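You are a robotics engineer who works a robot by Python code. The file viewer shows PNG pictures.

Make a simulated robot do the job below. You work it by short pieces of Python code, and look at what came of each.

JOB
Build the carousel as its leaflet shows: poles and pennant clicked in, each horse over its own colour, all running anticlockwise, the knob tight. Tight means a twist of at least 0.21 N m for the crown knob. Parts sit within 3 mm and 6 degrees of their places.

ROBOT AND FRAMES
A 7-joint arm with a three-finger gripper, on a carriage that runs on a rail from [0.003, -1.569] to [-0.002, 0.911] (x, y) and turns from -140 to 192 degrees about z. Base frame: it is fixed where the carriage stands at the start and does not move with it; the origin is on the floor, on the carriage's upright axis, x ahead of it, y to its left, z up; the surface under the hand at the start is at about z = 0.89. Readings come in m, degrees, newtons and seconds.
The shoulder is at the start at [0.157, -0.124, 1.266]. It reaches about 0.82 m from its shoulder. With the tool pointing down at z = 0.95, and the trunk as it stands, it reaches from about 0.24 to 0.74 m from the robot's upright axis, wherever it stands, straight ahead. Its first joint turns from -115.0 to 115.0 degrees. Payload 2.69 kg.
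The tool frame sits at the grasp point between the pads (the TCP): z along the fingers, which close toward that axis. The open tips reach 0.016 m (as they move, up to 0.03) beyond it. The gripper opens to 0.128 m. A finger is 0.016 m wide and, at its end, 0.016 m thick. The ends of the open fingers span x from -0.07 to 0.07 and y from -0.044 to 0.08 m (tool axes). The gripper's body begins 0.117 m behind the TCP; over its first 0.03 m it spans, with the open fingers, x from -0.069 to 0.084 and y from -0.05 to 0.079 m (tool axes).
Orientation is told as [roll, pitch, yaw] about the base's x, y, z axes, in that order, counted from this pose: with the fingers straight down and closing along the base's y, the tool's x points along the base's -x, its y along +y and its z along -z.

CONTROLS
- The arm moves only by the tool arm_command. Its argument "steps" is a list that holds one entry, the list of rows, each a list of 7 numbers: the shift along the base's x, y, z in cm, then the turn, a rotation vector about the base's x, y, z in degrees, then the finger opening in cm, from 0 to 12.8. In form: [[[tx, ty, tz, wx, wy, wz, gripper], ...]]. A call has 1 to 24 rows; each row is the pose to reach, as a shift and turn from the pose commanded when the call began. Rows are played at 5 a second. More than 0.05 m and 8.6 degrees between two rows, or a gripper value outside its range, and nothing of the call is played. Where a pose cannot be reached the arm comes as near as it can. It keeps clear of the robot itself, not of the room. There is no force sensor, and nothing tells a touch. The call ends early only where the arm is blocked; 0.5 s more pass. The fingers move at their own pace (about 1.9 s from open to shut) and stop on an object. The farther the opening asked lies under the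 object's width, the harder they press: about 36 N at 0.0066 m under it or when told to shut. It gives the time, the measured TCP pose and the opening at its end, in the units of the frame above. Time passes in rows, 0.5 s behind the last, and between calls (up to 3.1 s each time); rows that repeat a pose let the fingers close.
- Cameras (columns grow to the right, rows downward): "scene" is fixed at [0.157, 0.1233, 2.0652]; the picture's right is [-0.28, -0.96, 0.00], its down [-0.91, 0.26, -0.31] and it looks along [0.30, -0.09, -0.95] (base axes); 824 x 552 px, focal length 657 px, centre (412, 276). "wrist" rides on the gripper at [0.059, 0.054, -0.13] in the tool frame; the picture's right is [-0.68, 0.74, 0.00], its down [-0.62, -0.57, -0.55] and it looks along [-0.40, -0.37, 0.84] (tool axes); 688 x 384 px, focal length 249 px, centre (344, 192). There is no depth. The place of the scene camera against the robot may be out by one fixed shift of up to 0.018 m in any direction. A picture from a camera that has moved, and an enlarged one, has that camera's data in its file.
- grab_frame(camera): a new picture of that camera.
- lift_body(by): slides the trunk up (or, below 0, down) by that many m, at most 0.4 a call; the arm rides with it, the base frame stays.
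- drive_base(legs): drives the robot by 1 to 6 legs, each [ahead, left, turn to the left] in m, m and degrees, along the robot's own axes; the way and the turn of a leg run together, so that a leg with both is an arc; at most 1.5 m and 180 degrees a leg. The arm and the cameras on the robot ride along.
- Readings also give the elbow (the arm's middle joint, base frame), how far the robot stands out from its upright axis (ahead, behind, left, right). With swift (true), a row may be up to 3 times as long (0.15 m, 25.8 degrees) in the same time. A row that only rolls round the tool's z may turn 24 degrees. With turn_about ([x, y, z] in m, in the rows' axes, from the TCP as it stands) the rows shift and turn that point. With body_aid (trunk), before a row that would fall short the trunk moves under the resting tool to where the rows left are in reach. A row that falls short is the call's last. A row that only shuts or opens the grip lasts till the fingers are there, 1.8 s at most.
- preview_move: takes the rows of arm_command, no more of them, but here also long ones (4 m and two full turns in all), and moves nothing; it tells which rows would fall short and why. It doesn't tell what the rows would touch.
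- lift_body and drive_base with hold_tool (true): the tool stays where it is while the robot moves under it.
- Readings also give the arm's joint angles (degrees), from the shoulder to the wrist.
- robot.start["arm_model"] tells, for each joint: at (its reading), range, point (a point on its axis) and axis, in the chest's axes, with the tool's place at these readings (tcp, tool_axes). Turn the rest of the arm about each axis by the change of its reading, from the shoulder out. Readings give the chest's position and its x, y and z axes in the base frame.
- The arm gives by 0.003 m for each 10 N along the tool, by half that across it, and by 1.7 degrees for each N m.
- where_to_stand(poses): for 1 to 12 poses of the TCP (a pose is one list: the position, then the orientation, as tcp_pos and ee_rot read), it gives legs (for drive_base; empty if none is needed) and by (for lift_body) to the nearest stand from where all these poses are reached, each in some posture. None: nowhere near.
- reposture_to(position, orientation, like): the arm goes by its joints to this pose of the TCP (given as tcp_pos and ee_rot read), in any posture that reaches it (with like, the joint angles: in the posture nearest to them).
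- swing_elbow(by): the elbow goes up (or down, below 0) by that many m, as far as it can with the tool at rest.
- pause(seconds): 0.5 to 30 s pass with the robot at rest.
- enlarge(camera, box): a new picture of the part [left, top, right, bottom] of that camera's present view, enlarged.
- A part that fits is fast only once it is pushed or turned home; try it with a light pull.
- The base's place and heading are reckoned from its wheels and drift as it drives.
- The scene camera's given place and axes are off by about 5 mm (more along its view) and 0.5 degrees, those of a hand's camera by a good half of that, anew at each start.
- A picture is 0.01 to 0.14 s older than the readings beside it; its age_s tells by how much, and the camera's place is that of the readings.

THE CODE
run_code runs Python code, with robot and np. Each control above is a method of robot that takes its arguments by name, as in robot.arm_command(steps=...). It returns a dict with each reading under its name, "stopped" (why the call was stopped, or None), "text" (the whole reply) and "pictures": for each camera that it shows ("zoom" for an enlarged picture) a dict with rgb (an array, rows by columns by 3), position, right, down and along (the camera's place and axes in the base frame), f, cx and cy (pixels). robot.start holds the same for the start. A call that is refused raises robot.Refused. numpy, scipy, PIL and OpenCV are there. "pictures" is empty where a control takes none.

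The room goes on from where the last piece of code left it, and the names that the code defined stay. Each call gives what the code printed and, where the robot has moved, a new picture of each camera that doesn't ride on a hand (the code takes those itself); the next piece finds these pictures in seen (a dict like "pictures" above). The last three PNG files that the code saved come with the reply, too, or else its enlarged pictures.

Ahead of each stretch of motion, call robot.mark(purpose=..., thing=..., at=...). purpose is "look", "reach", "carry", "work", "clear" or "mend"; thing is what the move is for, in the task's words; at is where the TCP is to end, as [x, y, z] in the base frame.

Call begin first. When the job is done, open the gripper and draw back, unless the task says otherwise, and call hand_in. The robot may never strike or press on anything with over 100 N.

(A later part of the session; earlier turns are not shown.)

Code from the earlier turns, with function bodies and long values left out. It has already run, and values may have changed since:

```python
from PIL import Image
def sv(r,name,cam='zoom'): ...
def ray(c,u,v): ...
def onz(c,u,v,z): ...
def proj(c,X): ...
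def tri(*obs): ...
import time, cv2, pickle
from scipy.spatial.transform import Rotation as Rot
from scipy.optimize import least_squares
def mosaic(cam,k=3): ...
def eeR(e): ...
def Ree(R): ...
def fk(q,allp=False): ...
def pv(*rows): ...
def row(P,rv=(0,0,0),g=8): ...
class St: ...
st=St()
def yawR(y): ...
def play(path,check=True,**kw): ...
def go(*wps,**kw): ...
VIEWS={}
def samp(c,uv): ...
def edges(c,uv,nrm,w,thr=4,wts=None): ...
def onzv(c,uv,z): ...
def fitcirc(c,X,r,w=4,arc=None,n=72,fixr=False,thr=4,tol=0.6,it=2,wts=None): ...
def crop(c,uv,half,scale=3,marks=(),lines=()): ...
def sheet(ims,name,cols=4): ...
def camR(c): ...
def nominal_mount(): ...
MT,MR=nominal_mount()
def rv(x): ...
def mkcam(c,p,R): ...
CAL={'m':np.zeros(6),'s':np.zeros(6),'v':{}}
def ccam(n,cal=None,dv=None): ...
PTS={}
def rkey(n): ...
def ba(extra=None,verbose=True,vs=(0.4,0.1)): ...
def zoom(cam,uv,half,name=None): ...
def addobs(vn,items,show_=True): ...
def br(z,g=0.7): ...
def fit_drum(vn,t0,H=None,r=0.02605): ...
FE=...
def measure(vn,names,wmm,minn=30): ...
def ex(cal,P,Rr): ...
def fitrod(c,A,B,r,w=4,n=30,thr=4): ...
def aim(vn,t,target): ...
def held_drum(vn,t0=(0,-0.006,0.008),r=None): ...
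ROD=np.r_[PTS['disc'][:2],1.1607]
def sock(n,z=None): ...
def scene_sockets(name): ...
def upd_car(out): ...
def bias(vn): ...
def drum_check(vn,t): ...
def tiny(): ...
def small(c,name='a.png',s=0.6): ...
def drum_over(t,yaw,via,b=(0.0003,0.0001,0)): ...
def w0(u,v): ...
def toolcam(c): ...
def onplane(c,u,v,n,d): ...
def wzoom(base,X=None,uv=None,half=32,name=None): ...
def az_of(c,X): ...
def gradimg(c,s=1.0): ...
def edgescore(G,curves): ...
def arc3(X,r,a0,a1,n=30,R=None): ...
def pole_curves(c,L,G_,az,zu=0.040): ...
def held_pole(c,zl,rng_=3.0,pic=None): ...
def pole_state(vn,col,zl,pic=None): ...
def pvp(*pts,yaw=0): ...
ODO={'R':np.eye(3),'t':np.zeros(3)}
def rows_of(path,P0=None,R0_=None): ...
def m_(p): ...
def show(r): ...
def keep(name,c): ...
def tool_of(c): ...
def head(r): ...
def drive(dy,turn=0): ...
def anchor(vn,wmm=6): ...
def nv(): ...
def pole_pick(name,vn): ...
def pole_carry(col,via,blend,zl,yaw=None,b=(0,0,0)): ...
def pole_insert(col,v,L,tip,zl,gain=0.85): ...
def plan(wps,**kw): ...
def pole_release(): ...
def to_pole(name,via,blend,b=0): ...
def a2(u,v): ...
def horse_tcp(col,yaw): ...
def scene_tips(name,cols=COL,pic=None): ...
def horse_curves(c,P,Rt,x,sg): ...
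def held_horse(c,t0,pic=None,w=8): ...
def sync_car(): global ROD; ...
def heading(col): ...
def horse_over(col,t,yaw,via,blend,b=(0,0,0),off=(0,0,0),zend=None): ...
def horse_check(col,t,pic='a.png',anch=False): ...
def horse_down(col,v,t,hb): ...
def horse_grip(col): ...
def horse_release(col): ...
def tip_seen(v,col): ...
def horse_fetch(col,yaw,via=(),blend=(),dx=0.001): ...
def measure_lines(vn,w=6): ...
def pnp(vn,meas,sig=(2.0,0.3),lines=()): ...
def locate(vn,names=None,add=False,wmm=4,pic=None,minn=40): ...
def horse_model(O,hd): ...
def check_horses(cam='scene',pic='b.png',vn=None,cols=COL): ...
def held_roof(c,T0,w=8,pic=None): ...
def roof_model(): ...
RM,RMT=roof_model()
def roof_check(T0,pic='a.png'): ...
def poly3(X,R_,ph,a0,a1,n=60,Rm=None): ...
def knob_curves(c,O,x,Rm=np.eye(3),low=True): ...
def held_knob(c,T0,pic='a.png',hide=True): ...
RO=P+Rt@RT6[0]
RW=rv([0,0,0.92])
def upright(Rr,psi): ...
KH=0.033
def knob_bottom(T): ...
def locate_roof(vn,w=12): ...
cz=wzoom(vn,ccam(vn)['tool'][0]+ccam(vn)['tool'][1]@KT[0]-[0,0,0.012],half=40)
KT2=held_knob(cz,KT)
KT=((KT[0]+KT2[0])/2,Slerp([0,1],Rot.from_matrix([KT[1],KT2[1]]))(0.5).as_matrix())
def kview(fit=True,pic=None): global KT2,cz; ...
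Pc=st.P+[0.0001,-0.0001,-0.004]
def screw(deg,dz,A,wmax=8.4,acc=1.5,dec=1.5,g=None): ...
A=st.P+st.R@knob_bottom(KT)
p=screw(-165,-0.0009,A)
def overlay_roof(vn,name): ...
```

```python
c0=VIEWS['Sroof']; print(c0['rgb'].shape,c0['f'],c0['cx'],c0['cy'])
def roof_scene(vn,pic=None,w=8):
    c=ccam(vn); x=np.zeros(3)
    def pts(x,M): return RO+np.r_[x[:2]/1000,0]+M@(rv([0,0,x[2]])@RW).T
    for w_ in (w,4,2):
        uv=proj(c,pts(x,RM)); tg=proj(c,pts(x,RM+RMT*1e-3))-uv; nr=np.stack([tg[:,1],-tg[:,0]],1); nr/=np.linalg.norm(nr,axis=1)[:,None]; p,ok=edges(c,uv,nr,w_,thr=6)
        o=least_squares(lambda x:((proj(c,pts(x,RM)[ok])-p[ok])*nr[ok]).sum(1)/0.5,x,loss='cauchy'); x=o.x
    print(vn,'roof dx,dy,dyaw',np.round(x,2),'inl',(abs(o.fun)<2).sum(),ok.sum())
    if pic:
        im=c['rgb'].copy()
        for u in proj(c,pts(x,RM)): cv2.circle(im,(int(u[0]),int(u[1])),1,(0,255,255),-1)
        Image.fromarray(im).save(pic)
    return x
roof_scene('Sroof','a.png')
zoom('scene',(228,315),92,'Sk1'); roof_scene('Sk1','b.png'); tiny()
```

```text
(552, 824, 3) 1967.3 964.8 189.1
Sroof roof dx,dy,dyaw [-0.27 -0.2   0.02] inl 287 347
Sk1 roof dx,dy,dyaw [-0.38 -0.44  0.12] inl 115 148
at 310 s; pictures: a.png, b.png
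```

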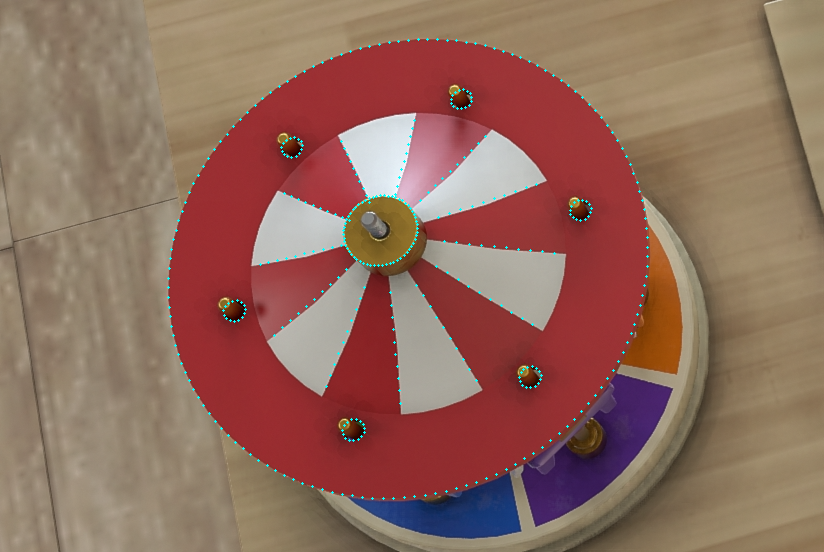

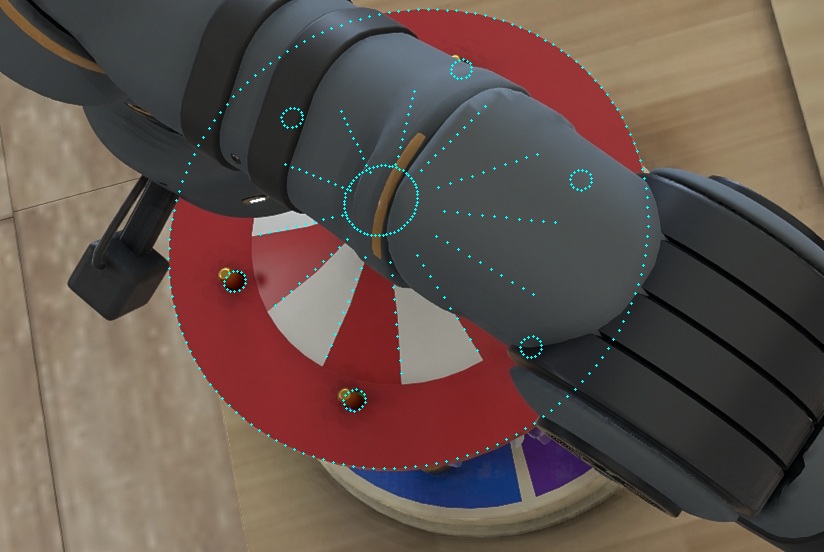

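```python
vn=kview(fit=False); c=VIEWS[vn]
for v in ('W97','W98','W99',vn):
    c=VIEWS[v]; Rt=camR(c)@MR.T; print(v,'cam-based',np.round(Ree(ODO['R']@Rt),2),'read',c['read']['ee_rot'],'cmd',np.round(Ree(c['cmd'][1]),2),'true',np.round(Ree(ccam(v)['tool'][1]),2),c['read']['joint angles'],c['read']['robot x, y, heading'],c.get('age_s'))
print(FE.keys())
c=ccam(vn); im=c['rgb'].copy()
for k,X in PTS.items():
    X=np.array(X)
    if X.shape==(3,) and (X-c['position'])@c['along']>0.02:
        u=proj(c,X)
        if abs(u).max()<3000: cv2.circle(im,(int(u[0]),int(u[1])),3,(0,255,255),-1); cv2.putText(im,k,(int(u[0])+5,int(u[1])),0,0.5,(0,255,255))
Image.fromarray(im[300:1152,0:1200]).save('a.png'); tiny()
```

```text
W100 roof dv [-1.42 -2.19  0.1   0.08  0.1   1.5 ] true-cmd [ 0.37 -0.28  1.54] [0.228 0.158 1.203] inl 175 of 208
W97 cam-based [ -1.14  -3.5  160.79] read [-1.2, -3.5, 160.9] cmd [ -1.2   -3.37 161.51] true [ -1.13  -3.42 160.81] [20.7, -57.2, 28.0, 66.6, -29.3, 104.5, -157.7] [-0.0023, 0.1224, -0.3] 0.118
W98 cam-based [ -1.23  -3.18 160.62] read [-1.2, -3.2, 160.9] cmd [ -1.2   -3.37 161.51] true [ -1.06  -3.24 160.74] [21.1, -57.8, 28.0, 67.2, -28.9, 103.5, -157.1] [-0.0023, 0.1224, -0.3] 0.12
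W99 cam-based [-1.12 -3.31 -3.78] read [-1.0, -3.3, -3.7] cmd [-1.2  -3.37 -3.49] true [-0.97 -3.2  -2.3 ] [23.8, -65.6, 26.2, 70.3, -33.2, 98.4, 15.5] [-0.0023, 0.1224, -0.3] 0.122
W100 cam-based [-1.12 -3.31 -3.78] read [-1.0, -3.3, -3.7] cmd [-1.2  -3.37 -3.49] true [-0.98 -3.2  -2.3 ] [23.8, -65.6, 26.2, 70.3, -33.2, 98.4, 15.5] [-0.0023, 0.1224, -0.3] 0.122
dict_keys(['block', 'ht0', 'ht1', 'ht2', 'kn1', 'kn2', 'kn3', 'kf1', 'rod'])
at 310 s; pictures: a.png
```

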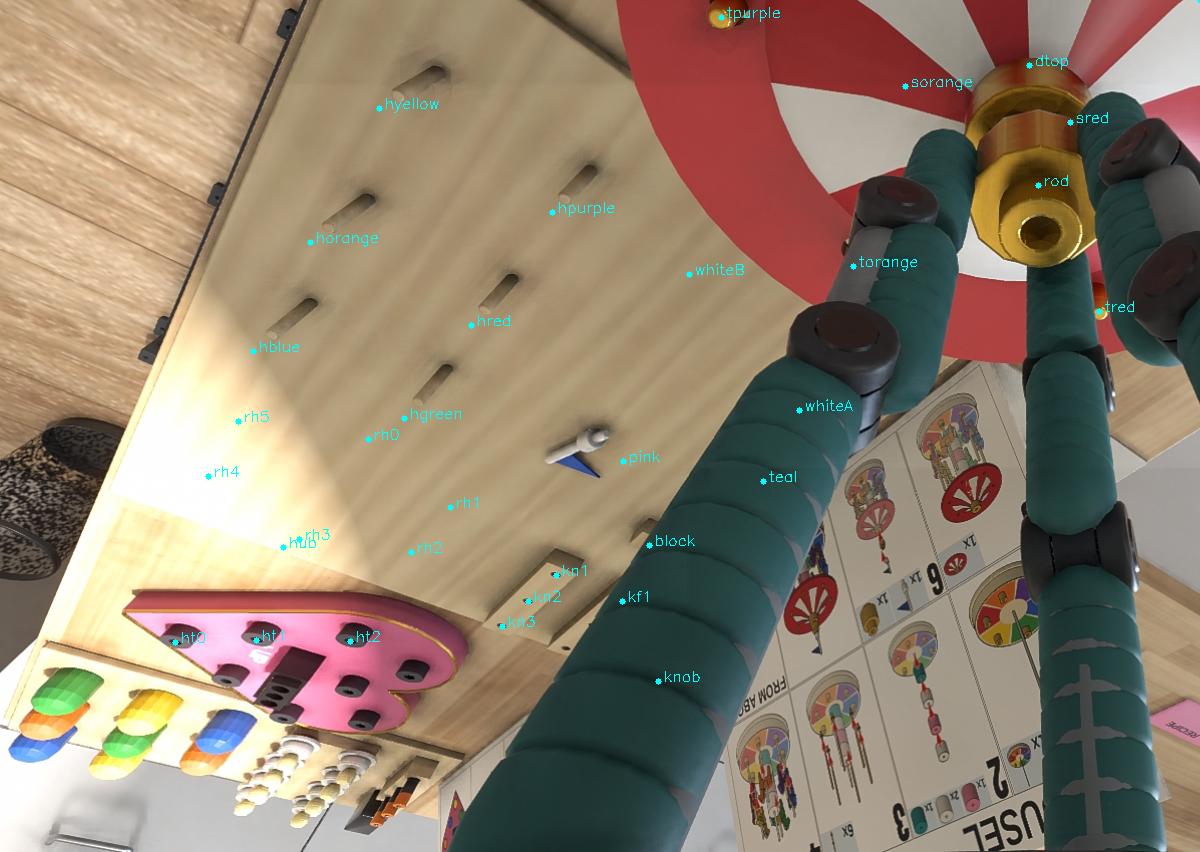

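```python
import re
prev=None
for v in [k for k in VIEWS if re.fullmatch(r'W\d+',k)]:
    c=VIEWS[v]
    if v in CAL['v'] and 'joint angles' in c['read']:
        d=CAL['v'][v]; P,Rt=ccam(v)['tool']; e=Rot.from_matrix(Rt@c['cmd'][1].T).as_rotvec(degrees=True)
        q=c['read']['joint angles']; odo=Rot.from_matrix(c.get('odo',(np.eye(3),0))[0]).as_rotvec(degrees=True)[2]
        print(v,'q7',q[6],'dv',np.round(d,2),'true-cmd yaw',round(e[2],2),'odo',round(odo,2),'sig',c.get('sig'))
```

```text
0.22 odo 0.0 sig None
W17 q7 42.1 dv [-0.08 -0.27 -1.01 -0.03  0.03  0.04] true-cmd yaw 0.17 odo 0.0 sig None
W18 q7 44.7 dv [ 0.54  0.35  0.12 -0.05  0.    0.07] true-cmd yaw 0.19 odo 0.0 sig None
W19 q7 54.0 dv [ 0.01 -0.35 -1.18 -0.02  0.06 -0.02] true-cmd yaw 0.14 odo 0.0 sig None
W20 q7 -54.8 dv [ 0.21  0.06 -0.56  0.05  0.02 -0.02] true-cmd yaw -0.24 odo 0.0 sig None
W21 q7 -51.6 dv [ 0.17  0.02 -0.14  0.01 -0.04 -0.06] true-cmd yaw -0.26 odo 0.0 sig None
W22 q7 18.9 dv [ 0.08 -0.1   0.06  0.05 -0.    0.02] true-cmd yaw -0.14 odo 0.0 sig None
W23 q7 20.4 dv [-0.19 -0.98 -0.35 -0.01  0.14  0.07] true-cmd yaw -0.2 odo 0.0 sig [4, 4, 6, 0.5, 0.5, 0.5]
W24 q7 20.6 dv [ 0.5  -0.92 -1.01  0.02  0.02  0.09] true-cmd yaw -0.19 odo 0.0 sig [4, 4, 6, 0.5, 0.5, 0.5]
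W25 q7 20.6 dv [ 0.62 -1.36 -0.51  0.09  0.05  0.01] true-cmd yaw -0.19 odo 0.0 sig [4, 4, 6, 0.5, 0.5, 0.5]
W26 q7 -54.4 dv [-0.17 -3.34 -0.66  0.08 -0.05 -0.03] true-cmd yaw -0.1 odo 0.0 sig [8, 8, 2, 0.15, 0.15, 0.6]
W27 q7 -50.9 dv [ 0.34  1.66  0.61 -0.01 -0.03  0.06] true-cmd yaw -0.08 odo -0.03 sig None
W28 q7 29.2 dv [ 0.    1.94  0.58  0.03 -0.02  0.09] true-cmd yaw -0.05 odo -0.03 sig None
W29 q7 31.0 dv [-0.33  2.5  -0.46  0.    0.01  0.01] true-cmd yaw -0.15 odo -0.03 sig [4, 4, 6, 0.5, 0.5, 0.5]
W30 q7 31.0 dv [-1.3   2.95  0.11  0.13 -0.1  -0.06] true-cmd yaw -0.15 odo -0.03 sig [4, 4, 6, 0.5, 0.5, 0.5]
W31 q7 -43.7 dv [ 0.17 -1.08 -1.17  0.16 -0.06 -0.12] true-cmd yaw -0.09 odo -0.03 sig [8, 8, 2, 0.15, 0.15, 0.6]
W32 q7 -39.9 dv [ 0.39  3.06  0.81  0.07 -0.08  0.07] true-cmd yaw -0.01 odo -0.14 sig None
W33 q7 17.8 dv [-1.29  2.52  0.29  0.04 -0.01  0.1 ] true-cmd yaw -0.05 odo -0.14 sig None
W34 q7 19.6 dv [-1.    3.43 -0.08 -0.02  0.05  0.18] true-cmd yaw -0.04 odo -0.14 sig [4, 4, 6, 0.5, 0.5, 0.5]
W35 q7 19.6 dv [-1.43  3.49 -0.88  0.07 -0.06  0.11] true-cmd yaw -0.02 odo -0.14 sig [4, 4, 6, 0.5, 0.5, 0.5]
W36 q7 -57.5 dv [-0.08  0.75 -0.34  0.12  0.02  0.13] true-cmd yaw -0.07 odo -0.14 sig None
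W37 q7 -54.2 dv [ 1.63  0.46  0.27  0.02 -0.01  0.13] true-cmd yaw -0.02 odo -0.14 sig None
W38 q7 43.1 dv [-1.13 -0.37  0.38  0.05 -0.04  0.09] true-cmd yaw -0.1 odo -0.14 sig None
W39 q7 44.6 dv [-0.83 -0.02 -1.15 -0.04  0.08  0.18] true-cmd yaw -0.06 odo -0.14 sig [4, 4, 6, 0.5, 0.5, 0.5]
W40 q7 44.7 dv [-0.87  0.02 -0.96  0.05  0.09  0.14] true-cmd yaw -0.08 odo -0.14 sig [4, 4, 6, 0.5, 0.5, 0.5]
W41 q7 -35.1 dv [ 1.21  0.05 -0.04  0.   -0.02  0.13] true-cmd yaw -0.19 odo -0.14 sig [8, 8, 2, 0.15, 0.15, 0.6]
W42 q7 -31.8 dv [ 0.37  0.5  -0.28 -0.08 -0.03 -0.06] true-cmd yaw -0.19 odo -0.02 sig None
W43 q7 29.6 dv [ 0.19  0.24 -0.96  0.06  0.03 -0.07] true-cmd yaw -0.22 odo -0.02 sig None
W44 q7 31.0 dv [-0.57  0.03 -0.57 -0.08  0.03  0.04] true-cmd yaw -0.23 odo -0.02 sig [4, 4, 6, 0.5, 0.5, 0.5]
W45 q7 31.0 dv [-0.66  0.38 -0.96 -0.06  0.   -0.01] true-cmd yaw -0.22 odo -0.02 sig [4, 4, 6, 0.5, 0.5, 0.5]
W46 q7 -44.4 dv [-0.29  0.44 -0.92 -0.11 -0.03 -0.05] true-cmd yaw -0.27 odo -0.02 sig None
W47 q7 -41.2 dv [ 0.29  1.06 -0.49 -0.15 -0.14 -0.07] true-cmd yaw -0.26 odo -0.02 sig None
W48 q7 40.6 dv [-0.72 -0.27 -0.1  -0.02  0.01 -0.02] true-cmd yaw -0.26 odo -0.02 sig None
W49 q7 41.8 dv [-0.03 -0.13 -0.43 -0.04  0.05  0.06] true-cmd yaw -0.27 odo -0.02 sig [4, 4, 6, 0.5, 0.5, 0.5]
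W50 q7 41.8 dv [ 0.56 -0.22 -0.67  0.02  0.04  0.  ] true-cmd yaw -0.3 odo -0.02 sig [4, 4, 6, 0.5, 0.5, 0.5]
W51 q7 139.9 dv [ 0.47  1.79 -0.76 -0.08  0.07 -0.09] true-cmd yaw -0.16 odo -0.02 sig None
W52 q7 139.8 dv [-0.07  1.26 -0.24 -0.01 -0.14 -0.03] true-cmd yaw -0.11 odo -0.02 sig None
W53 q7 139.8 dv [-0.14  1.6  -0.71  0.02 -0.03  0.05] true-cmd yaw -0.06 odo -0.02 sig None
W54 q7 93.0 dv [-0.03  1.47 -0.6  -0.   -0.01  0.04] true-cmd yaw -0.19 odo -0.02 sig None
W55 q7 95.8 dv [-0.41  1.41 -0.61 -0.02  0.   -0.02] true-cmd yaw -0.25 odo -0.02 sig None
W56 q7 102.7 dv [-0.26  1.07  0.49 -0.11  0.11  0.06] true-cmd yaw -0.27 odo -0.02 sig None
W57 q7 102.8 dv [-0.7   1.25 -0.49  0.01 -0.14  0.06] true-cmd yaw -0.27 odo -0.02 sig None
W58 q7 127.9 dv [ 0.32  0.56  0.06  0.01  0.02 -0.  ] true-cmd yaw -0.12 odo -0.02 sig None
W59 q7 128.4 dv [ 0.28  0.26 -0.5  -0.05  0.01  0.07] true-cmd yaw -0.05 odo -0.02 sig None
W60 q7 -68.7 dv [ 1.28 -2.22  0.42  0.21  0.08  0.04] true-cmd yaw -0.26 odo -0.02 sig [8, 8, 2, 0.15, 0.15, 0.6]
W61 q7 -59.9 dv [-0.02  0.73  0.58  0.15  0.15 -0.02] true-cmd yaw -0.18 odo 0.02 sig None
W62 q7 -51.8 dv [-0.37  0.17 -0.03  0.    0.01  0.01] true-cmd yaw -0.16 odo 0.02 sig None
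W63 q7 -136.3 dv [-0.75  1.39  0.76  0.01  0.09 -0.03] true-cmd yaw -0.32 odo 0.02 sig None
W64 q7 -132.2 dv [-0.2   0.94 -0.77 -0.02  0.01  0.01] true-cmd yaw -0.27 odo 0.02 sig None
W65 q7 -33.0 dv [ 0.03  1.62  0.39 -0.13  0.17  0.03] true-cmd yaw -0.01 odo 0.02 sig None
W66 q7 -30.4 dv [ 0.24  1.06  0.56 -0.14  0.13 -0.08] true-cmd yaw -0.07 odo 0.02 sig None
W67 q7 -22.8 dv [-0.75  1.94  2.18 -0.1   0.44 -0.05] true-cmd yaw -0.04 odo 0.02 sig None
W68 q7 -131.2 dv [-0.48 -0.14 -0.43  0.    0.12 -0.03] true-cmd yaw -0.41 odo 0.02 sig None
W69 q7 -127.5 dv [ 0.15  0.04 -0.22  0.02 -0.01 -0.04] true-cmd yaw -0.38 odo 0.02 sig None
W70 q7 17.1 dv [-1.55  0.04 -0.8   0.01  0.07  0.01] true-cmd yaw -0.09 odo 0.02 sig None
W71 q7 19.9 dv [-0.92 -0.05 -0.28 -0.03 -0.   -0.04] true-cmd yaw -0.16 odo 0.02 sig None
W72 q7 28.0 dv [-0.9   1.12 -0.14 -0.02 -0.01 -0.01] true-cmd yaw -0.14 odo 0.02 sig None
W73 q7 -84.6 dv [-0.44  0.19  1.07 -0.2   0.04  0.  ] true-cmd yaw -0.14 odo 0.02 sig None
W74 q7 -81.7 dv [0. 0. 0. 0. 0. 0.] true-cmd yaw -0.17 odo 0.02 sig None
W75 q7 61.8 dv [-1.82  1.25 -0.11 -0.04  0.12 -0.06] true-cmd yaw -0.25 odo 0.02 sig None
W76 q7 65.1 dv [-1.52  0.86  0.63 -0.01 -0.02 -0.04] true-cmd yaw -0.22 odo 0.02 sig None
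W77 q7 73.2 dv [-0.77  0.13  0.   -0.   -0.01  0.  ] true-cmd yaw -0.15 odo 0.02 sig None
W78 q7 70.7 dv [-0.86  1.65 -0.05 -0.02 -0.01  0.02] true-cmd yaw -0.21 odo 0.02 sig None
W79 q7 75.1 dv [-1.67  1.62 -0.38  0.01  0.03  0.01] true-cmd yaw -0.19 odo 0.02 sig None
W80 q7 5.0 dv [-0.8   0.65 -1.24 -0.04  0.09 -0.  ] true-cmd yaw -0.15 odo 0.02 sig None
W81 q7 7.9 dv [-1.15  0.45 -0.97 -0.07  0.09 -0.07] true-cmd yaw -0.23 odo 0.02 sig None
W82 q7 14.9 dv [-1.23  0.18 -0.56 -0.04  0.1  -0.08] true-cmd yaw -0.25 odo 0.02 sig None
W83 q7 -72.5 dv [-0.65  0.02 -0.22  0.04  0.02 -0.07] true-cmd yaw -0.08 odo 0.02 sig None
W84 q7 -69.1 dv [-0.83  0.15 -0.54  0.01 -0.04 -0.05] true-cmd yaw -0.14 odo 0.02 sig None
W85 q7 -72.8 dv [-0.76 -0.76 -0.34  0.1   0.03 -0.02] true-cmd yaw -0.14 odo 0.02 sig None
W86 q7 -4.2 dv [ 0.13  0.34  0.03  0.05  0.02 -0.  ] true-cmd yaw -0.1 odo 0.02 sig None
W87 q7 0.9 dv [ 0.13  0.13  0.67  0.02 -0.01 -0.02] true-cmd yaw -0.12 odo 0.02 sig None
W88 q7 9.8 dv [-0.73 -0.03  0.04  0.03 -0.01  0.03] true-cmd yaw -0.04 odo 0.02 sig None
W89 q7 10.1 dv [-1.25 -0.01 -0.73 -0.03  0.03  0.01] true-cmd yaw -0.05 odo 0.02 sig None
W90 q7 -25.5 dv [ 0.23  0.81 -0.81 -0.09  0.04 -0.04] true-cmd yaw -0.32 odo 0.02 sig [8, 8, 2, 0.15, 0.15, 0.6]
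W91 q7 -34.6 dv [-0.5   0.17 -0.29  0.    0.01  0.  ] true-cmd yaw -0.39 odo -0.02 sig None
W92 q7 -33.2 dv [0. 0. 0. 0. 0. 0.] true-cmd yaw -0.35 odo -0.02 sig None
W93 q7 -163.9 dv [-0.11  1.85  0.15 -0.41 -0.01 -0.08] true-cmd yaw -0.52 odo -0.02 sig [8, 8, 2, 0.15, 0.15, 0.6]
W94 q7 -159.6 dv [ 0.57 -1.05  0.04 -0.13 -0.04  0.02] true-cmd yaw -0.7 odo -0.1 sig None
W95 q7 -158.9 dv [-0.06 -1.16  0.31 -0.13 -0.07  0.07] true-cmd yaw -0.72 odo -0.1 sig None
W96 q7 -158.4 dv [ 0.22 -1.67 -0.83 -0.06 -0.11  0.08] true-cmd yaw -0.7 odo -0.1 sig None
W97 q7 -157.7 dv [ 0.49 -2.4   0.41 -0.07 -0.06  0.02] true-cmd yaw -0.7 odo -0.1 sig None
W98 q7 -157.1 dv [ 0.71 -1.56  0.27 -0.13  0.09  0.04] true-cmd yaw -0.76 odo -0.1 sig None
W99 q7 15.5 dv [-1.43 -2.23  0.1   0.1   0.09  1.5 ] true-cmd yaw 1.2 odo -0.1 sig None
W100 q7 15.5 dv [-1.42 -2.19  0.1   0.08  0.1   1.5 ] true-cmd yaw 1.2 odo -0.1 sig None
at 310 s; pictures: none, as the robot has not moved
```

```python
A=st.P+st.R@knob_bottom(KT); print(A-ROD)
p=screw(-142,-0.0006,A); print(len(p))
robot.mark(purpose='work',thing='crown knob',at=[float(x) for x in np.round(p[-1][0],4)])
play(p)
kview(pic='a.png'); zoom('scene',(228,315),92,'Sk2'); roof_scene('Sk2','b.png'); tiny()
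```

```text
[-0.0002 -0.     -0.0143]
19
t 313.6 tcp [0.5154 0.3143 1.1884] w 0.0307 err mm [-0.6  1.1  1.4] deg [ 0.15 -0.22 -0.21] q [26.3, -65.4, 34.3, 56.9, -35.1, 112.0, 147.9] chest [-0.0002, 0.1197, 1.2203] 
W101 roof dv [-0.32 -1.36  0.65 -0.05 -0.21  1.03] true-cmd [-0.95  0.04  1.65] [ 0.165 -0.476  0.809] inl 189 of 231
knob top in tool [-0.65  0.8   9.02] axis in tool deg [-3.11 -1.7 ] lean in map [-0.55  0.38] spin change -0.76 score 3.94
bottom-rod (fit, prior) [ -0.53   0.04 -12.99] [ -0.79   0.12 -13.22]
Sk2 roof dx,dy,dyaw [-0.59 -0.54  0.17] inl 119 159
at 314 s; pictures: scene, a.png, b.png
```

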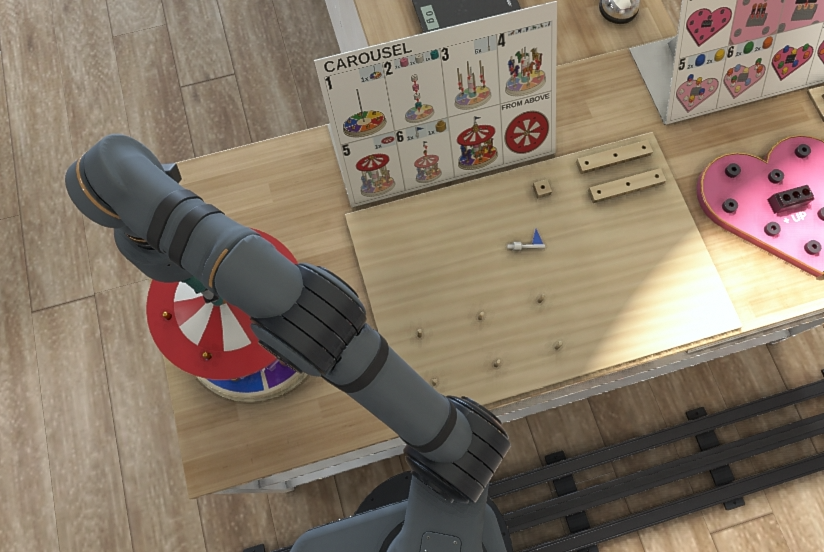

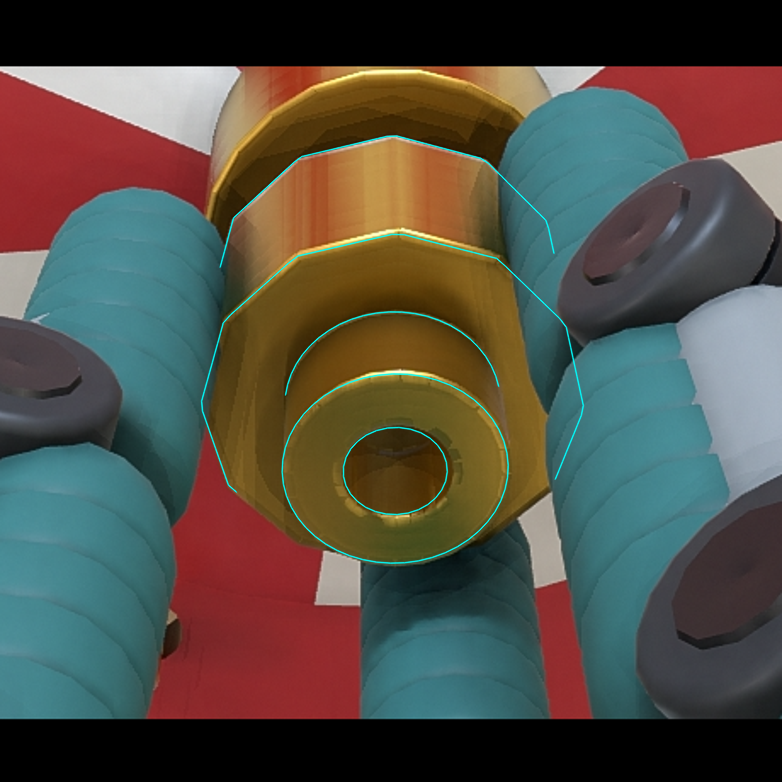

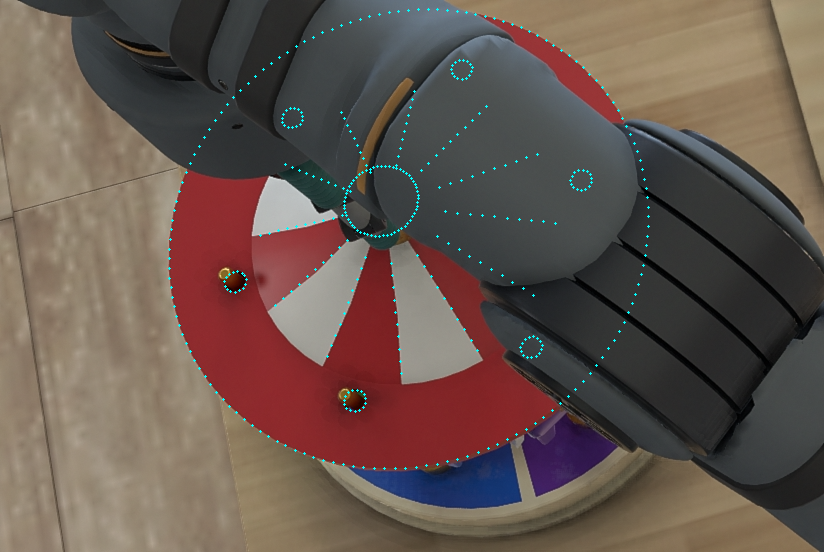

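```python
psi=Ree(st.R)[2]; print(psi)
P,Rt=ccam('W101')['tool']; ztop=(P+Rt@KT2[0])[2]; print('knob top z',ztop)
Pc=np.r_[ROD[:2]+[-0.0002,-0.0001],ztop+0.0090]
robot.mark(purpose='reach',thing='crown knob',at=[float(x) for x in np.round(Pc,4)])
play([(st.P,st.R,4.4),(Pc,yawR(psi+7),4.4)])
def kfree(top=None,pic='a.png',spin=None):
    """pose of the knob in the map from a wrist view"""
    global KM,cz
    vn=nv(); c=keep(vn,mosaic('wrist',3)); c['free']=False; c['sig']=[2,2,2,.3,.3,1.5]; locate_roof(vn); P,Rt=ccam(vn)['tool']
    O,Rm=KM
    if top is not None: O=np.r_[O[:2],top]
    if spin is not None: Rm=rv([0,0,spin])@Rm
    cz=wzoom(vn,O-[0,0,0.012],half=40); T=held_knob(cz,(Rt.T@(O-P),Rt.T@Rm),pic=pic); KM=(P+Rt@T[0],Rt@T[1])
    print('knob top-ROD xy',np.round((KM[0]-ROD)[:2]*1000,2),'top z',round(KM[0][2]*1000,2),'gap',round((KM[0][2]-KH-RO[2])*1000,2),'spin',round(np.degrees(np.arctan2(KM[1][1,0],KM[1][0,0])),2),'tool yaw',round(Ree(Rt)[2],2))
    return vn
KM=(P+Rt@KT2[0],Rt@KT2[1]); print('spin',np.degrees(np.arctan2(KM[1][1,0],KM[1][0,0])),'tool yaw',Ree(Rt)[2])
kfree(); tiny()
```

```text
-145.48681301725046
knob top z 1.1796681150529118
t 315.4 tcp [0.5148 0.312  1.1893] w 0.0444 err mm [-0.3  0.2  0.6] deg [-0.21  0.08 -0.81] q [30.1, -70.7, 32.4, 60.2, -33.8, 106.1, 145.8] chest [0.0002, 0.1196, 1.2203] 
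spin -160.22656165044978 tool yaw -144.6850928394297
W102 roof dv [-0.37 -0.97 -0.54 -0.03 -0.18  0.11] true-cmd [-1.69 -0.45 -0.16] [-0.194 -0.136 -0.635] inl 206 of 249
knob top in tool [1.53 0.36 8.37] axis in tool deg [-0.03  0.02] lean in map [-0.15  0.16] spin change 1.61 score 4.31
knob top-ROD xy [-0.48  0.15] top z 1180.14 gap 5.14 spin -161.84 tool yaw -139.12
at 315 s; pictures: scene, a.png
```

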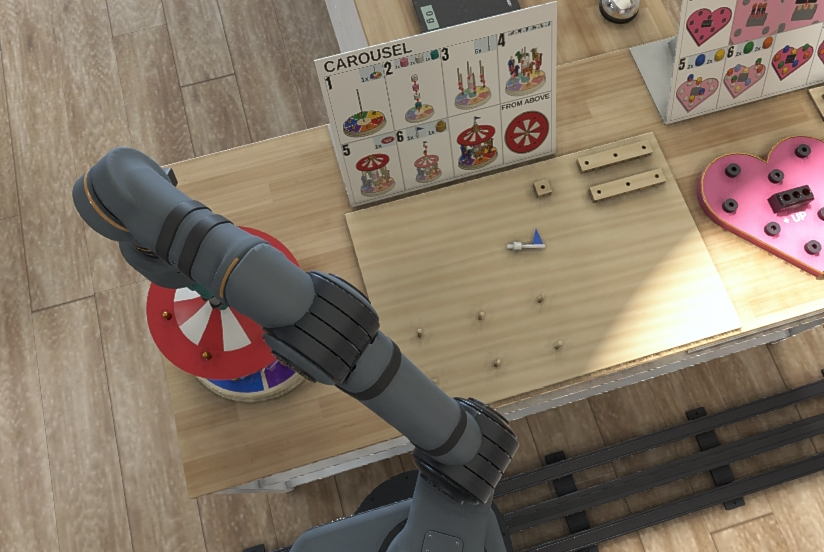

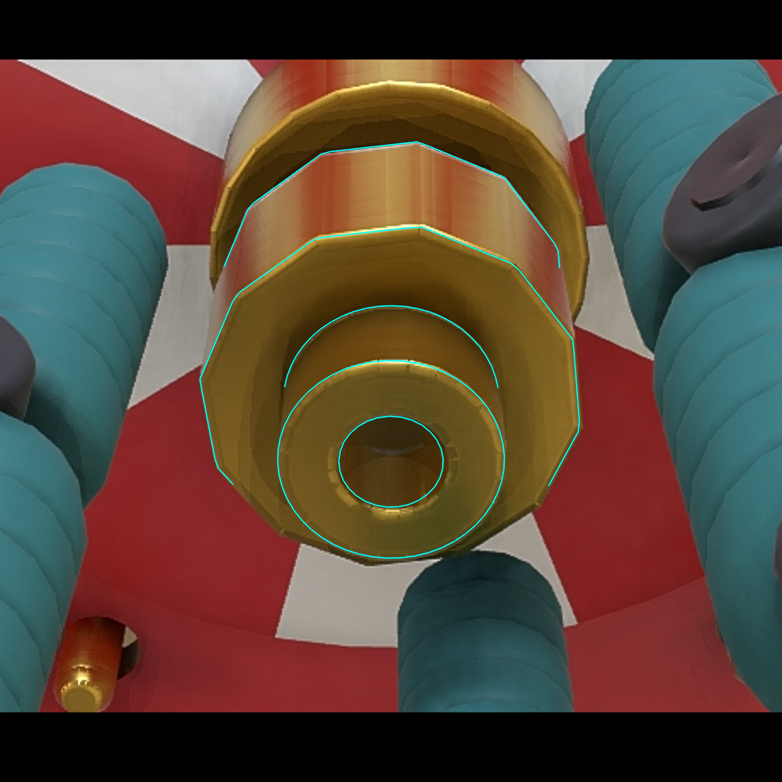

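```python
def roll(deg,wmax=23.5,acc=1.5,dec=2.0,P=None,R=None,g=None):
    P=st.P if P is None else P; R=st.R if R is None else R; g=st.g if g is None else g
    N=1
    while True:
        k=np.arange(N)+0.5; v=np.minimum(1,np.minimum(k/acc,(N-k)/dec))
        if v.sum()*wmax>=abs(deg): break
        N+=1
    return [(P,rv([0,0,deg*u])@R,g) for u in np.cumsum(v)/v.sum()]
psi=Ree(st.R)[2]
P1=st.P+[0.0013,0.00055,0.0]; R1=yawR(psi+8)
p=[(P1,R1,4.4)]+roll(155.3-(psi+8),P=P1,R=R1,acc=1); print(len(p))
robot.mark(purpose='reach',thing='crown knob',at=[float(x) for x in np.round(P1,4)])
play(p); kfree(); tiny()
```

```text
15
would fall short: row 10, 11, 12, 13 (row 10: joint 4, 6, 7 at its end (1 is at the shoulder); short by 0.001 m and 55.0 degrees; another posture of the arm reaches the last pose; with body_aid the robot looks for a place from which the rows are in reach)
Traceback (most recent call last):
  File "code100", line 13, in <module>
    play(p); kfree(); tiny()
    ~~~~^^^
  File "code7", line 39, in play
    if 'every row is in reach' not in pr['text']: print(pr['text']); raise RuntimeError('not in reach')
                                                                     ^^^^^^^^^^^^^^^^^^^^^^^^^^^^^^^^^^
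RuntimeError: not in reach
at 315 s; pictures: scene
```

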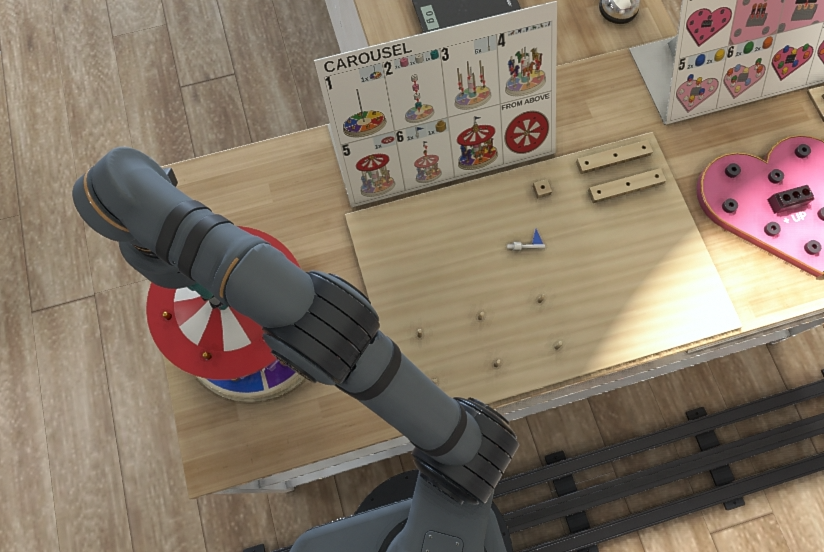

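```python
def rows_of(path,P0=None,R0_=None):
    P0=st.P if P0 is None else P0; R0_=st.R if R0_ is None else R0_; Q=ODO['R'].T; out=[]; prev=np.zeros(3)
    for P,R,g in path:
        w=Rot.from_matrix(R@R0_.T).as_rotvec(degrees=True); n=np.linalg.norm(w)
        if n>1e-6:
            w2=w-360*w/n
            if np.linalg.norm(w2-prev)<np.linalg.norm(w-prev): w=w2
        prev=w; out.append([round(float(x),4) for x in list(Q@(P-P0)*100)+list(Q@w)+[g]])
    return out
print(np.array(rows_of(p))); print(robot.preview_move(steps=[rows_of(p)])['text'])
```

```text
[[  0.1299   0.0552   0.       0.       0.       8.       4.4   ]
 [  0.1299   0.0552   0.       0.       0.      19.4315   4.4   ]
 [  0.1299   0.0552   0.       0.       0.      42.2944   4.4   ]
 [  0.1299   0.0552   0.       0.       0.      65.1574   4.4   ]
 [  0.1299   0.0552   0.       0.       0.      88.0203   4.4   ]
 [  0.1299   0.0552   0.       0.       0.     110.8833   4.4   ]
 [  0.1299   0.0552   0.       0.       0.     133.7462   4.4   ]
 [  0.1299   0.0552   0.       0.       0.     156.6091   4.4   ]
 [  0.1299   0.0552   0.       0.       0.     179.4721   4.4   ]
 [  0.1299   0.0552   0.       0.       0.     202.335    4.4   ]
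 [  0.1299   0.0552   0.       0.       0.     225.198    4.4   ]
 [  0.1299   0.0552   0.       0.       0.     248.0609   4.4   ]
 [  0.1299   0.0552   0.       0.       0.     270.9239   4.4   ]
 [  0.1299   0.0552   0.       0.       0.     288.0711   4.4   ]
 [  0.1299   0.0552   0.       0.       0.     293.7868   4.4   ]]
every row is in reach
at 315 s; pictures: scene
```

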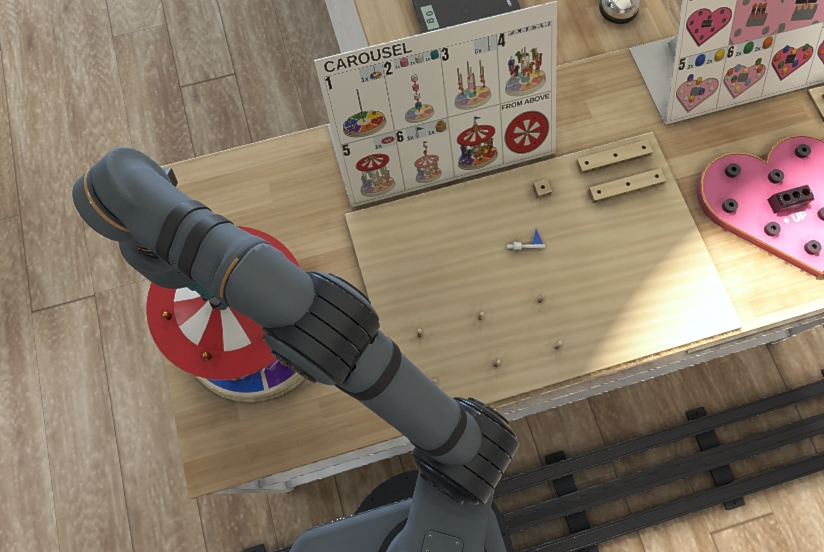

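```python
play(p); kfree(); tiny()
```

```text
t 319.6 tcp [0.5168 0.3123 1.1899] w 0.0444 err mm [ 0.4 -0.   1.2] deg [ 0.18 -0.08 -0.7 ] q [19.1, -57.7, 25.8, 70.8, -30.8, 100.2, -147.4] chest [-0.0, 0.1212, 1.2161] 
W103 roof dv [ 0.38 -1.49  0.04 -0.14 -0.03  0.08] true-cmd [ 0.4  -0.66  0.42] [ 0.032 -0.101 -0.631] inl 212 of 265
knob top in tool [-1.9   0.28  8.24] axis in tool deg [-0.92 -0.94] lean in map [-0.54  1.21] spin change -0.38 score 4.51
knob top-ROD xy [-0.33  0.35] top z 1180.84 gap 5.84 spin -161.46 tool yaw 154.67
at 320 s; pictures: scene, a.png
```

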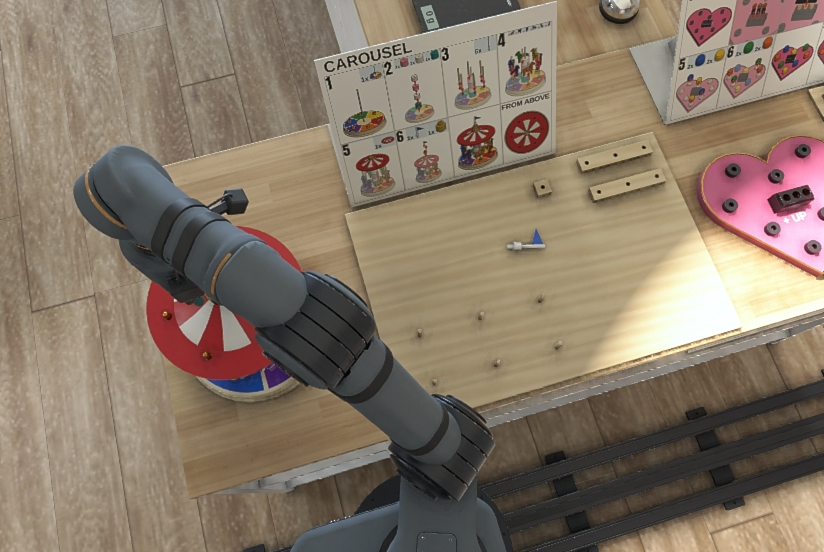

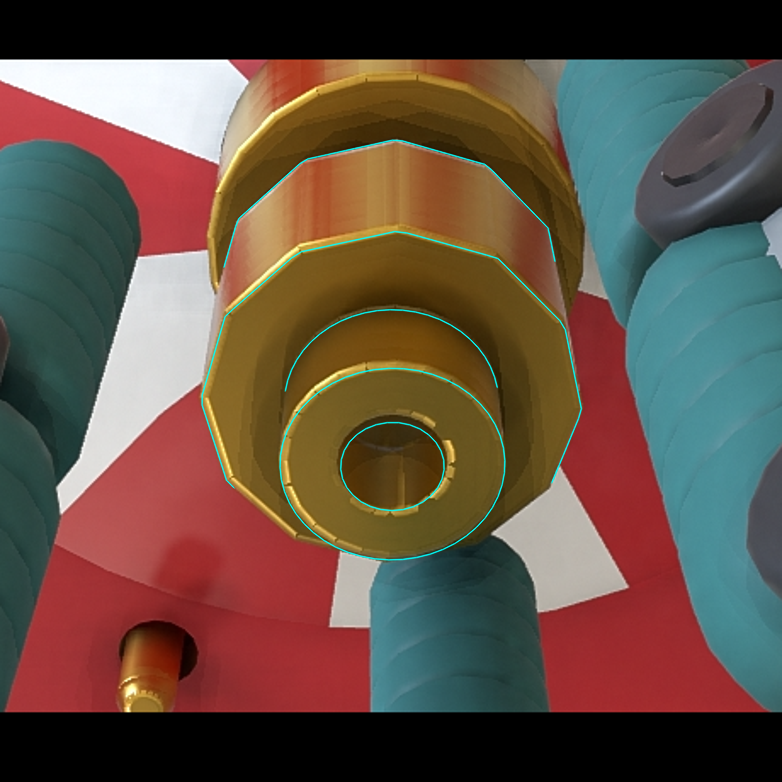

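```python
P1=st.P+[-0.0011,0.0006,-0.0006]
robot.mark(purpose='work',thing='crown knob',at=[float(x) for x in np.round(P1,4)])
p=[(P1,st.R,3.9),(P1,st.R,2.6)]+roll(-300,P=P1,g=2.6); print(len(p))
play(p); kfree(top=1.1795,spin=-300); zoom('scene',(228,315),92,'Sk2'); roof_scene('Sk2'); tiny()
```

```text
17
t 323.9 tcp [0.5156 0.3139 1.187 ] w 0.0303 err mm [ 0.3  1.  -1.1] deg [ 0.34 -0.13 -0.5 ] q [28.9, -69.4, 31.5, 61.1, -33.2, 105.4, 152.1] chest [0.0003, 0.1201, 1.2167] 
W104 roof dv [-0.54 -0.38 -0.06 -0.14 -0.06  0.09] true-cmd [-0.26  0.45 -1.36] [ 0.103 -0.234 -0.428] inl 192 of 232
knob top in tool [-1.14  0.8   8.12] axis in tool deg [-0.19 -0.48] lean in map [-0.66  0.19] spin change -1.55 score 3.83
knob top-ROD xy [-0.71  0.21] top z 1178.58 gap 3.58 spin -99.9 tool yaw -145.13
Sk2 roof dx,dy,dyaw [-0.47 -0.47  0.18] inl 130 156
at 324 s; pictures: scene, a.png
```

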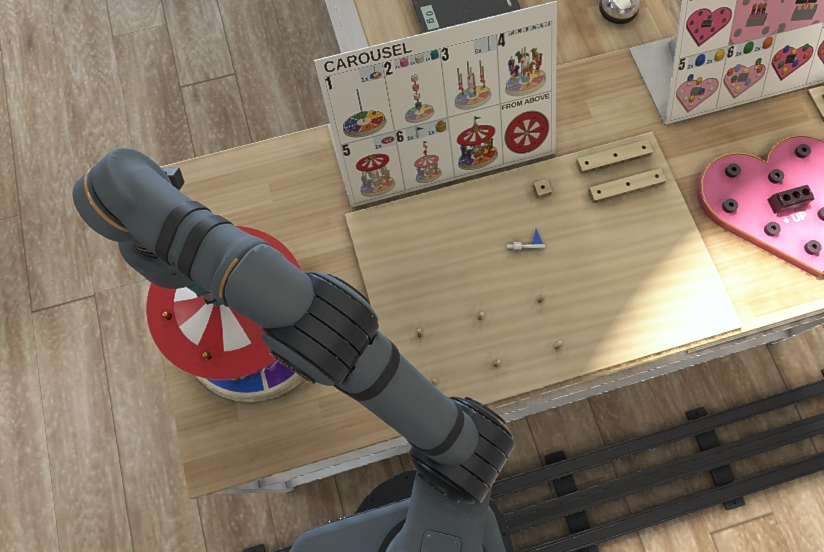

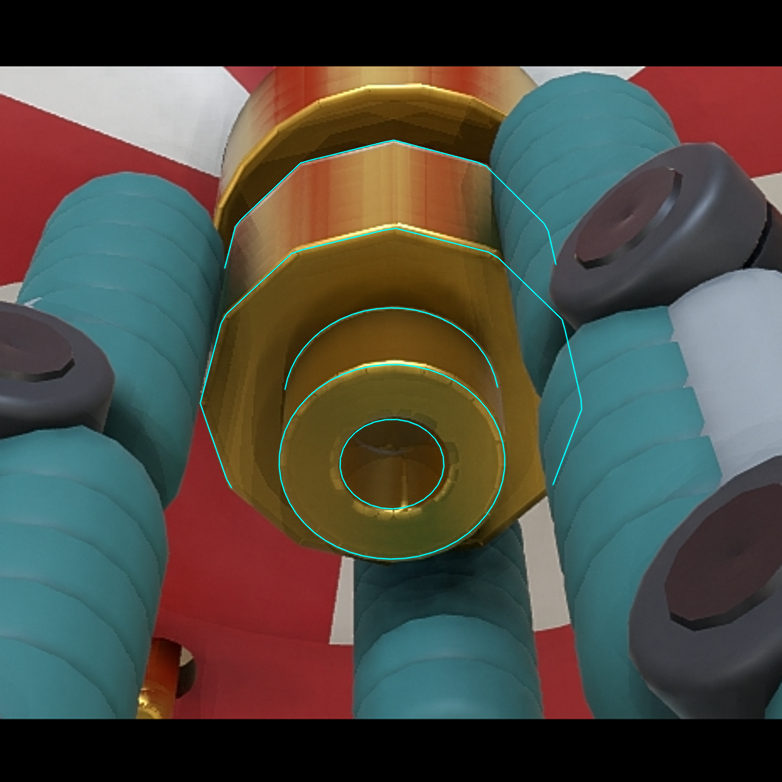

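```python
def back(deg=300,dz=-0.0013,dxy=(0,0)):
    P1=st.P+[dxy[0],dxy[1],dz]; R1=rv([0,0,8])@st.R
    robot.mark(purpose='reach',thing='crown knob',at=[float(x) for x in np.round(P1,4)])
    play([(st.P,st.R,4.4),(P1,R1,4.4)]+roll(deg-8,P=P1,R=R1,g=4.4,acc=1))
def stroke(deg=-300,dz=-0.0013,g=2.6):
    p=roll(deg,g=g); psi=np.cumsum([Rot.from_matrix(b[1]@a[1].T).magnitude() for a,b in zip([(0,st.R)]+p[:-1],p)]); psi/=psi[-1]
    p2=[(st.P,st.R,g)]+[(P+[0,0,dz*u],R,g) for (P,R,_),u in zip(p,psi)]
    robot.mark(purpose='work',thing='crown knob',at=[float(x) for x in np.round(p2[-1][0],4)])
    try: play(p2)
    except robot.Refused as e:
        print('refused',e); play([(st.P,st.R,g)]+p)
back(); kfree(pic=None); stroke(); kfree(top=KM[0][2]-0.0013,spin=-300); zoom('scene',(228,315),92,'Sk2'); roof_scene('Sk2'); tiny()
```

```text
t 328.1 tcp [0.5153 0.3136 1.187 ] w 0.0443 err mm [-0.   0.7  0.2] deg [ 0.04  0.09 -0.5 ] q [20.2, -59.3, 26.5, 70.0, -30.9, 100.6, -147.2] chest [-0.0003, 0.1194, 1.2169] 
W105 roof dv [ 0.76 -1.63  0.25 -0.12 -0.05 -0.02] true-cmd [0.48 0.08 0.03] [-0.058  0.009 -0.587] inl 211 of 260
knob top in tool [-0.82  0.72  7.91] axis in tool deg [-1.23 -1.02] lean in map [-0.66  1.51] spin change 0.2 score 4.5
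knob top-ROD xy [-0.57  0.82] top z 1178.89 gap 3.89 spin -100.1 tool yaw 154.71
t 332.1 tcp [0.5159 0.3132 1.1854] w 0.0299 err mm [ 0.6  0.3 -0.1] deg [-0.16 -0.12 -0.4 ] q [29.5, -70.1, 32.0, 60.9, -33.3, 105.2, 152.3] chest [0.0001, 0.1187, 1.2169] 
W106 roof dv [-0.66 -1.2  -0.16  0.07 -0.22  0.38] true-cmd [-0.56 -0.64 -0.29] [-0.036 -0.385 -0.132] inl 196 of 237
knob top in tool [-0.33 -0.01  7.73] axis in tool deg [-0.05 -0.32] lean in map [-0.61  0.27] spin change -0.69 score 3.76
knob top-ROD xy [-0.79  0.22] top z 1177.45 gap 2.45 spin -39.4 tool yaw -144.83
Sk2 roof dx,dy,dyaw [-0.29 -0.39  0.21] inl 128 164
at 332 s; pictures: scene, a.png
```

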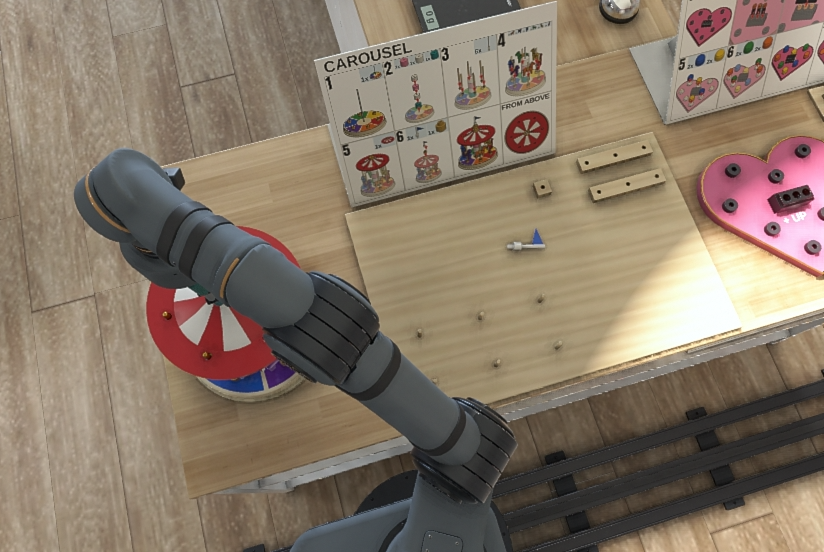

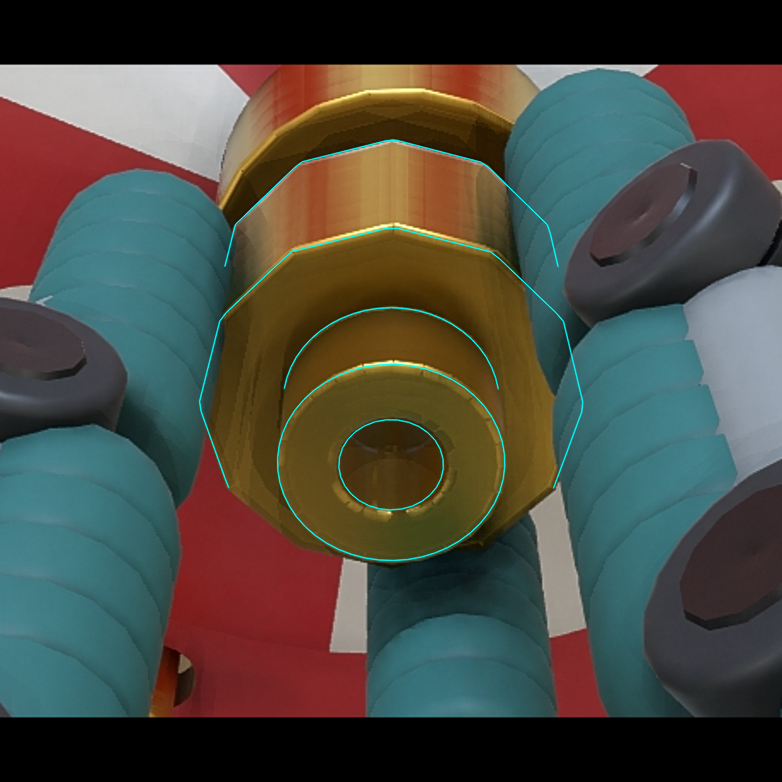

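```python
back(dz=0.0,dxy=(0,0.0002)); kfree(pic=None); stroke(dz=-0.0011,g=2.75); kfree(top=KM[0][2]-0.0013,spin=-300); zoom('scene',(228,315),92,'Sk2'); roof_scene('Sk2'); tiny()
```

```text
t 336.0 tcp [0.5154 0.3134 1.1854] w 0.0446 err mm [ 0.1  0.3 -0.1] deg [ 0.27  0.1  -0.3 ] q [20.9, -59.9, 26.6, 70.5, -30.3, 99.6, -147.0] chest [-0.0002, 0.1186, 1.2174] 
W107 roof dv [ 0.04 -1.3  -0.3  -0.08  0.01  0.06] true-cmd [ 0.26 -0.58 -0.34] [ 0.168  0.09  -0.282] inl 207 of 249
knob top in tool [0.57 1.32 5.66] axis in tool deg [0.33 0.2 ] lean in map [ 0.3  -0.49] spin change 0.82 score 4.72
knob top-ROD xy [ 0.21 -0.74] top z 1179.46 gap 4.46 spin -40.22 tool yaw 155.02
t 340.0 tcp [0.5163 0.3145 1.1847] w 0.0304 err mm [1.  1.4 0.3] deg [-0.2   0.11 -0.6 ] q [29.7, -70.4, 32.4, 60.8, -33.2, 105.2, 152.4] chest [-0.0001, 0.119, 1.2189] 
W108 roof dv [-0.97 -1.3  -0.08  0.13  0.04  0.36] true-cmd [-0.91 -0.13 -0.4 ] [-0.031  0.14  -0.282] inl 188 of 236
knob top in tool [0.11 1.32 7.69] axis in tool deg [-0.11 -0.05] lean in map [0.02 0.01] spin change -1.31 score 3.77
knob top-ROD xy [-0.08  0.1 ] top z 1176.28 gap 1.28 spin 21.09 tool yaw -144.98
Sk2 roof dx,dy,dyaw [-0.3 -0.4  0.1] inl 122 155
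at 340 s; pictures: scene, a.png
```

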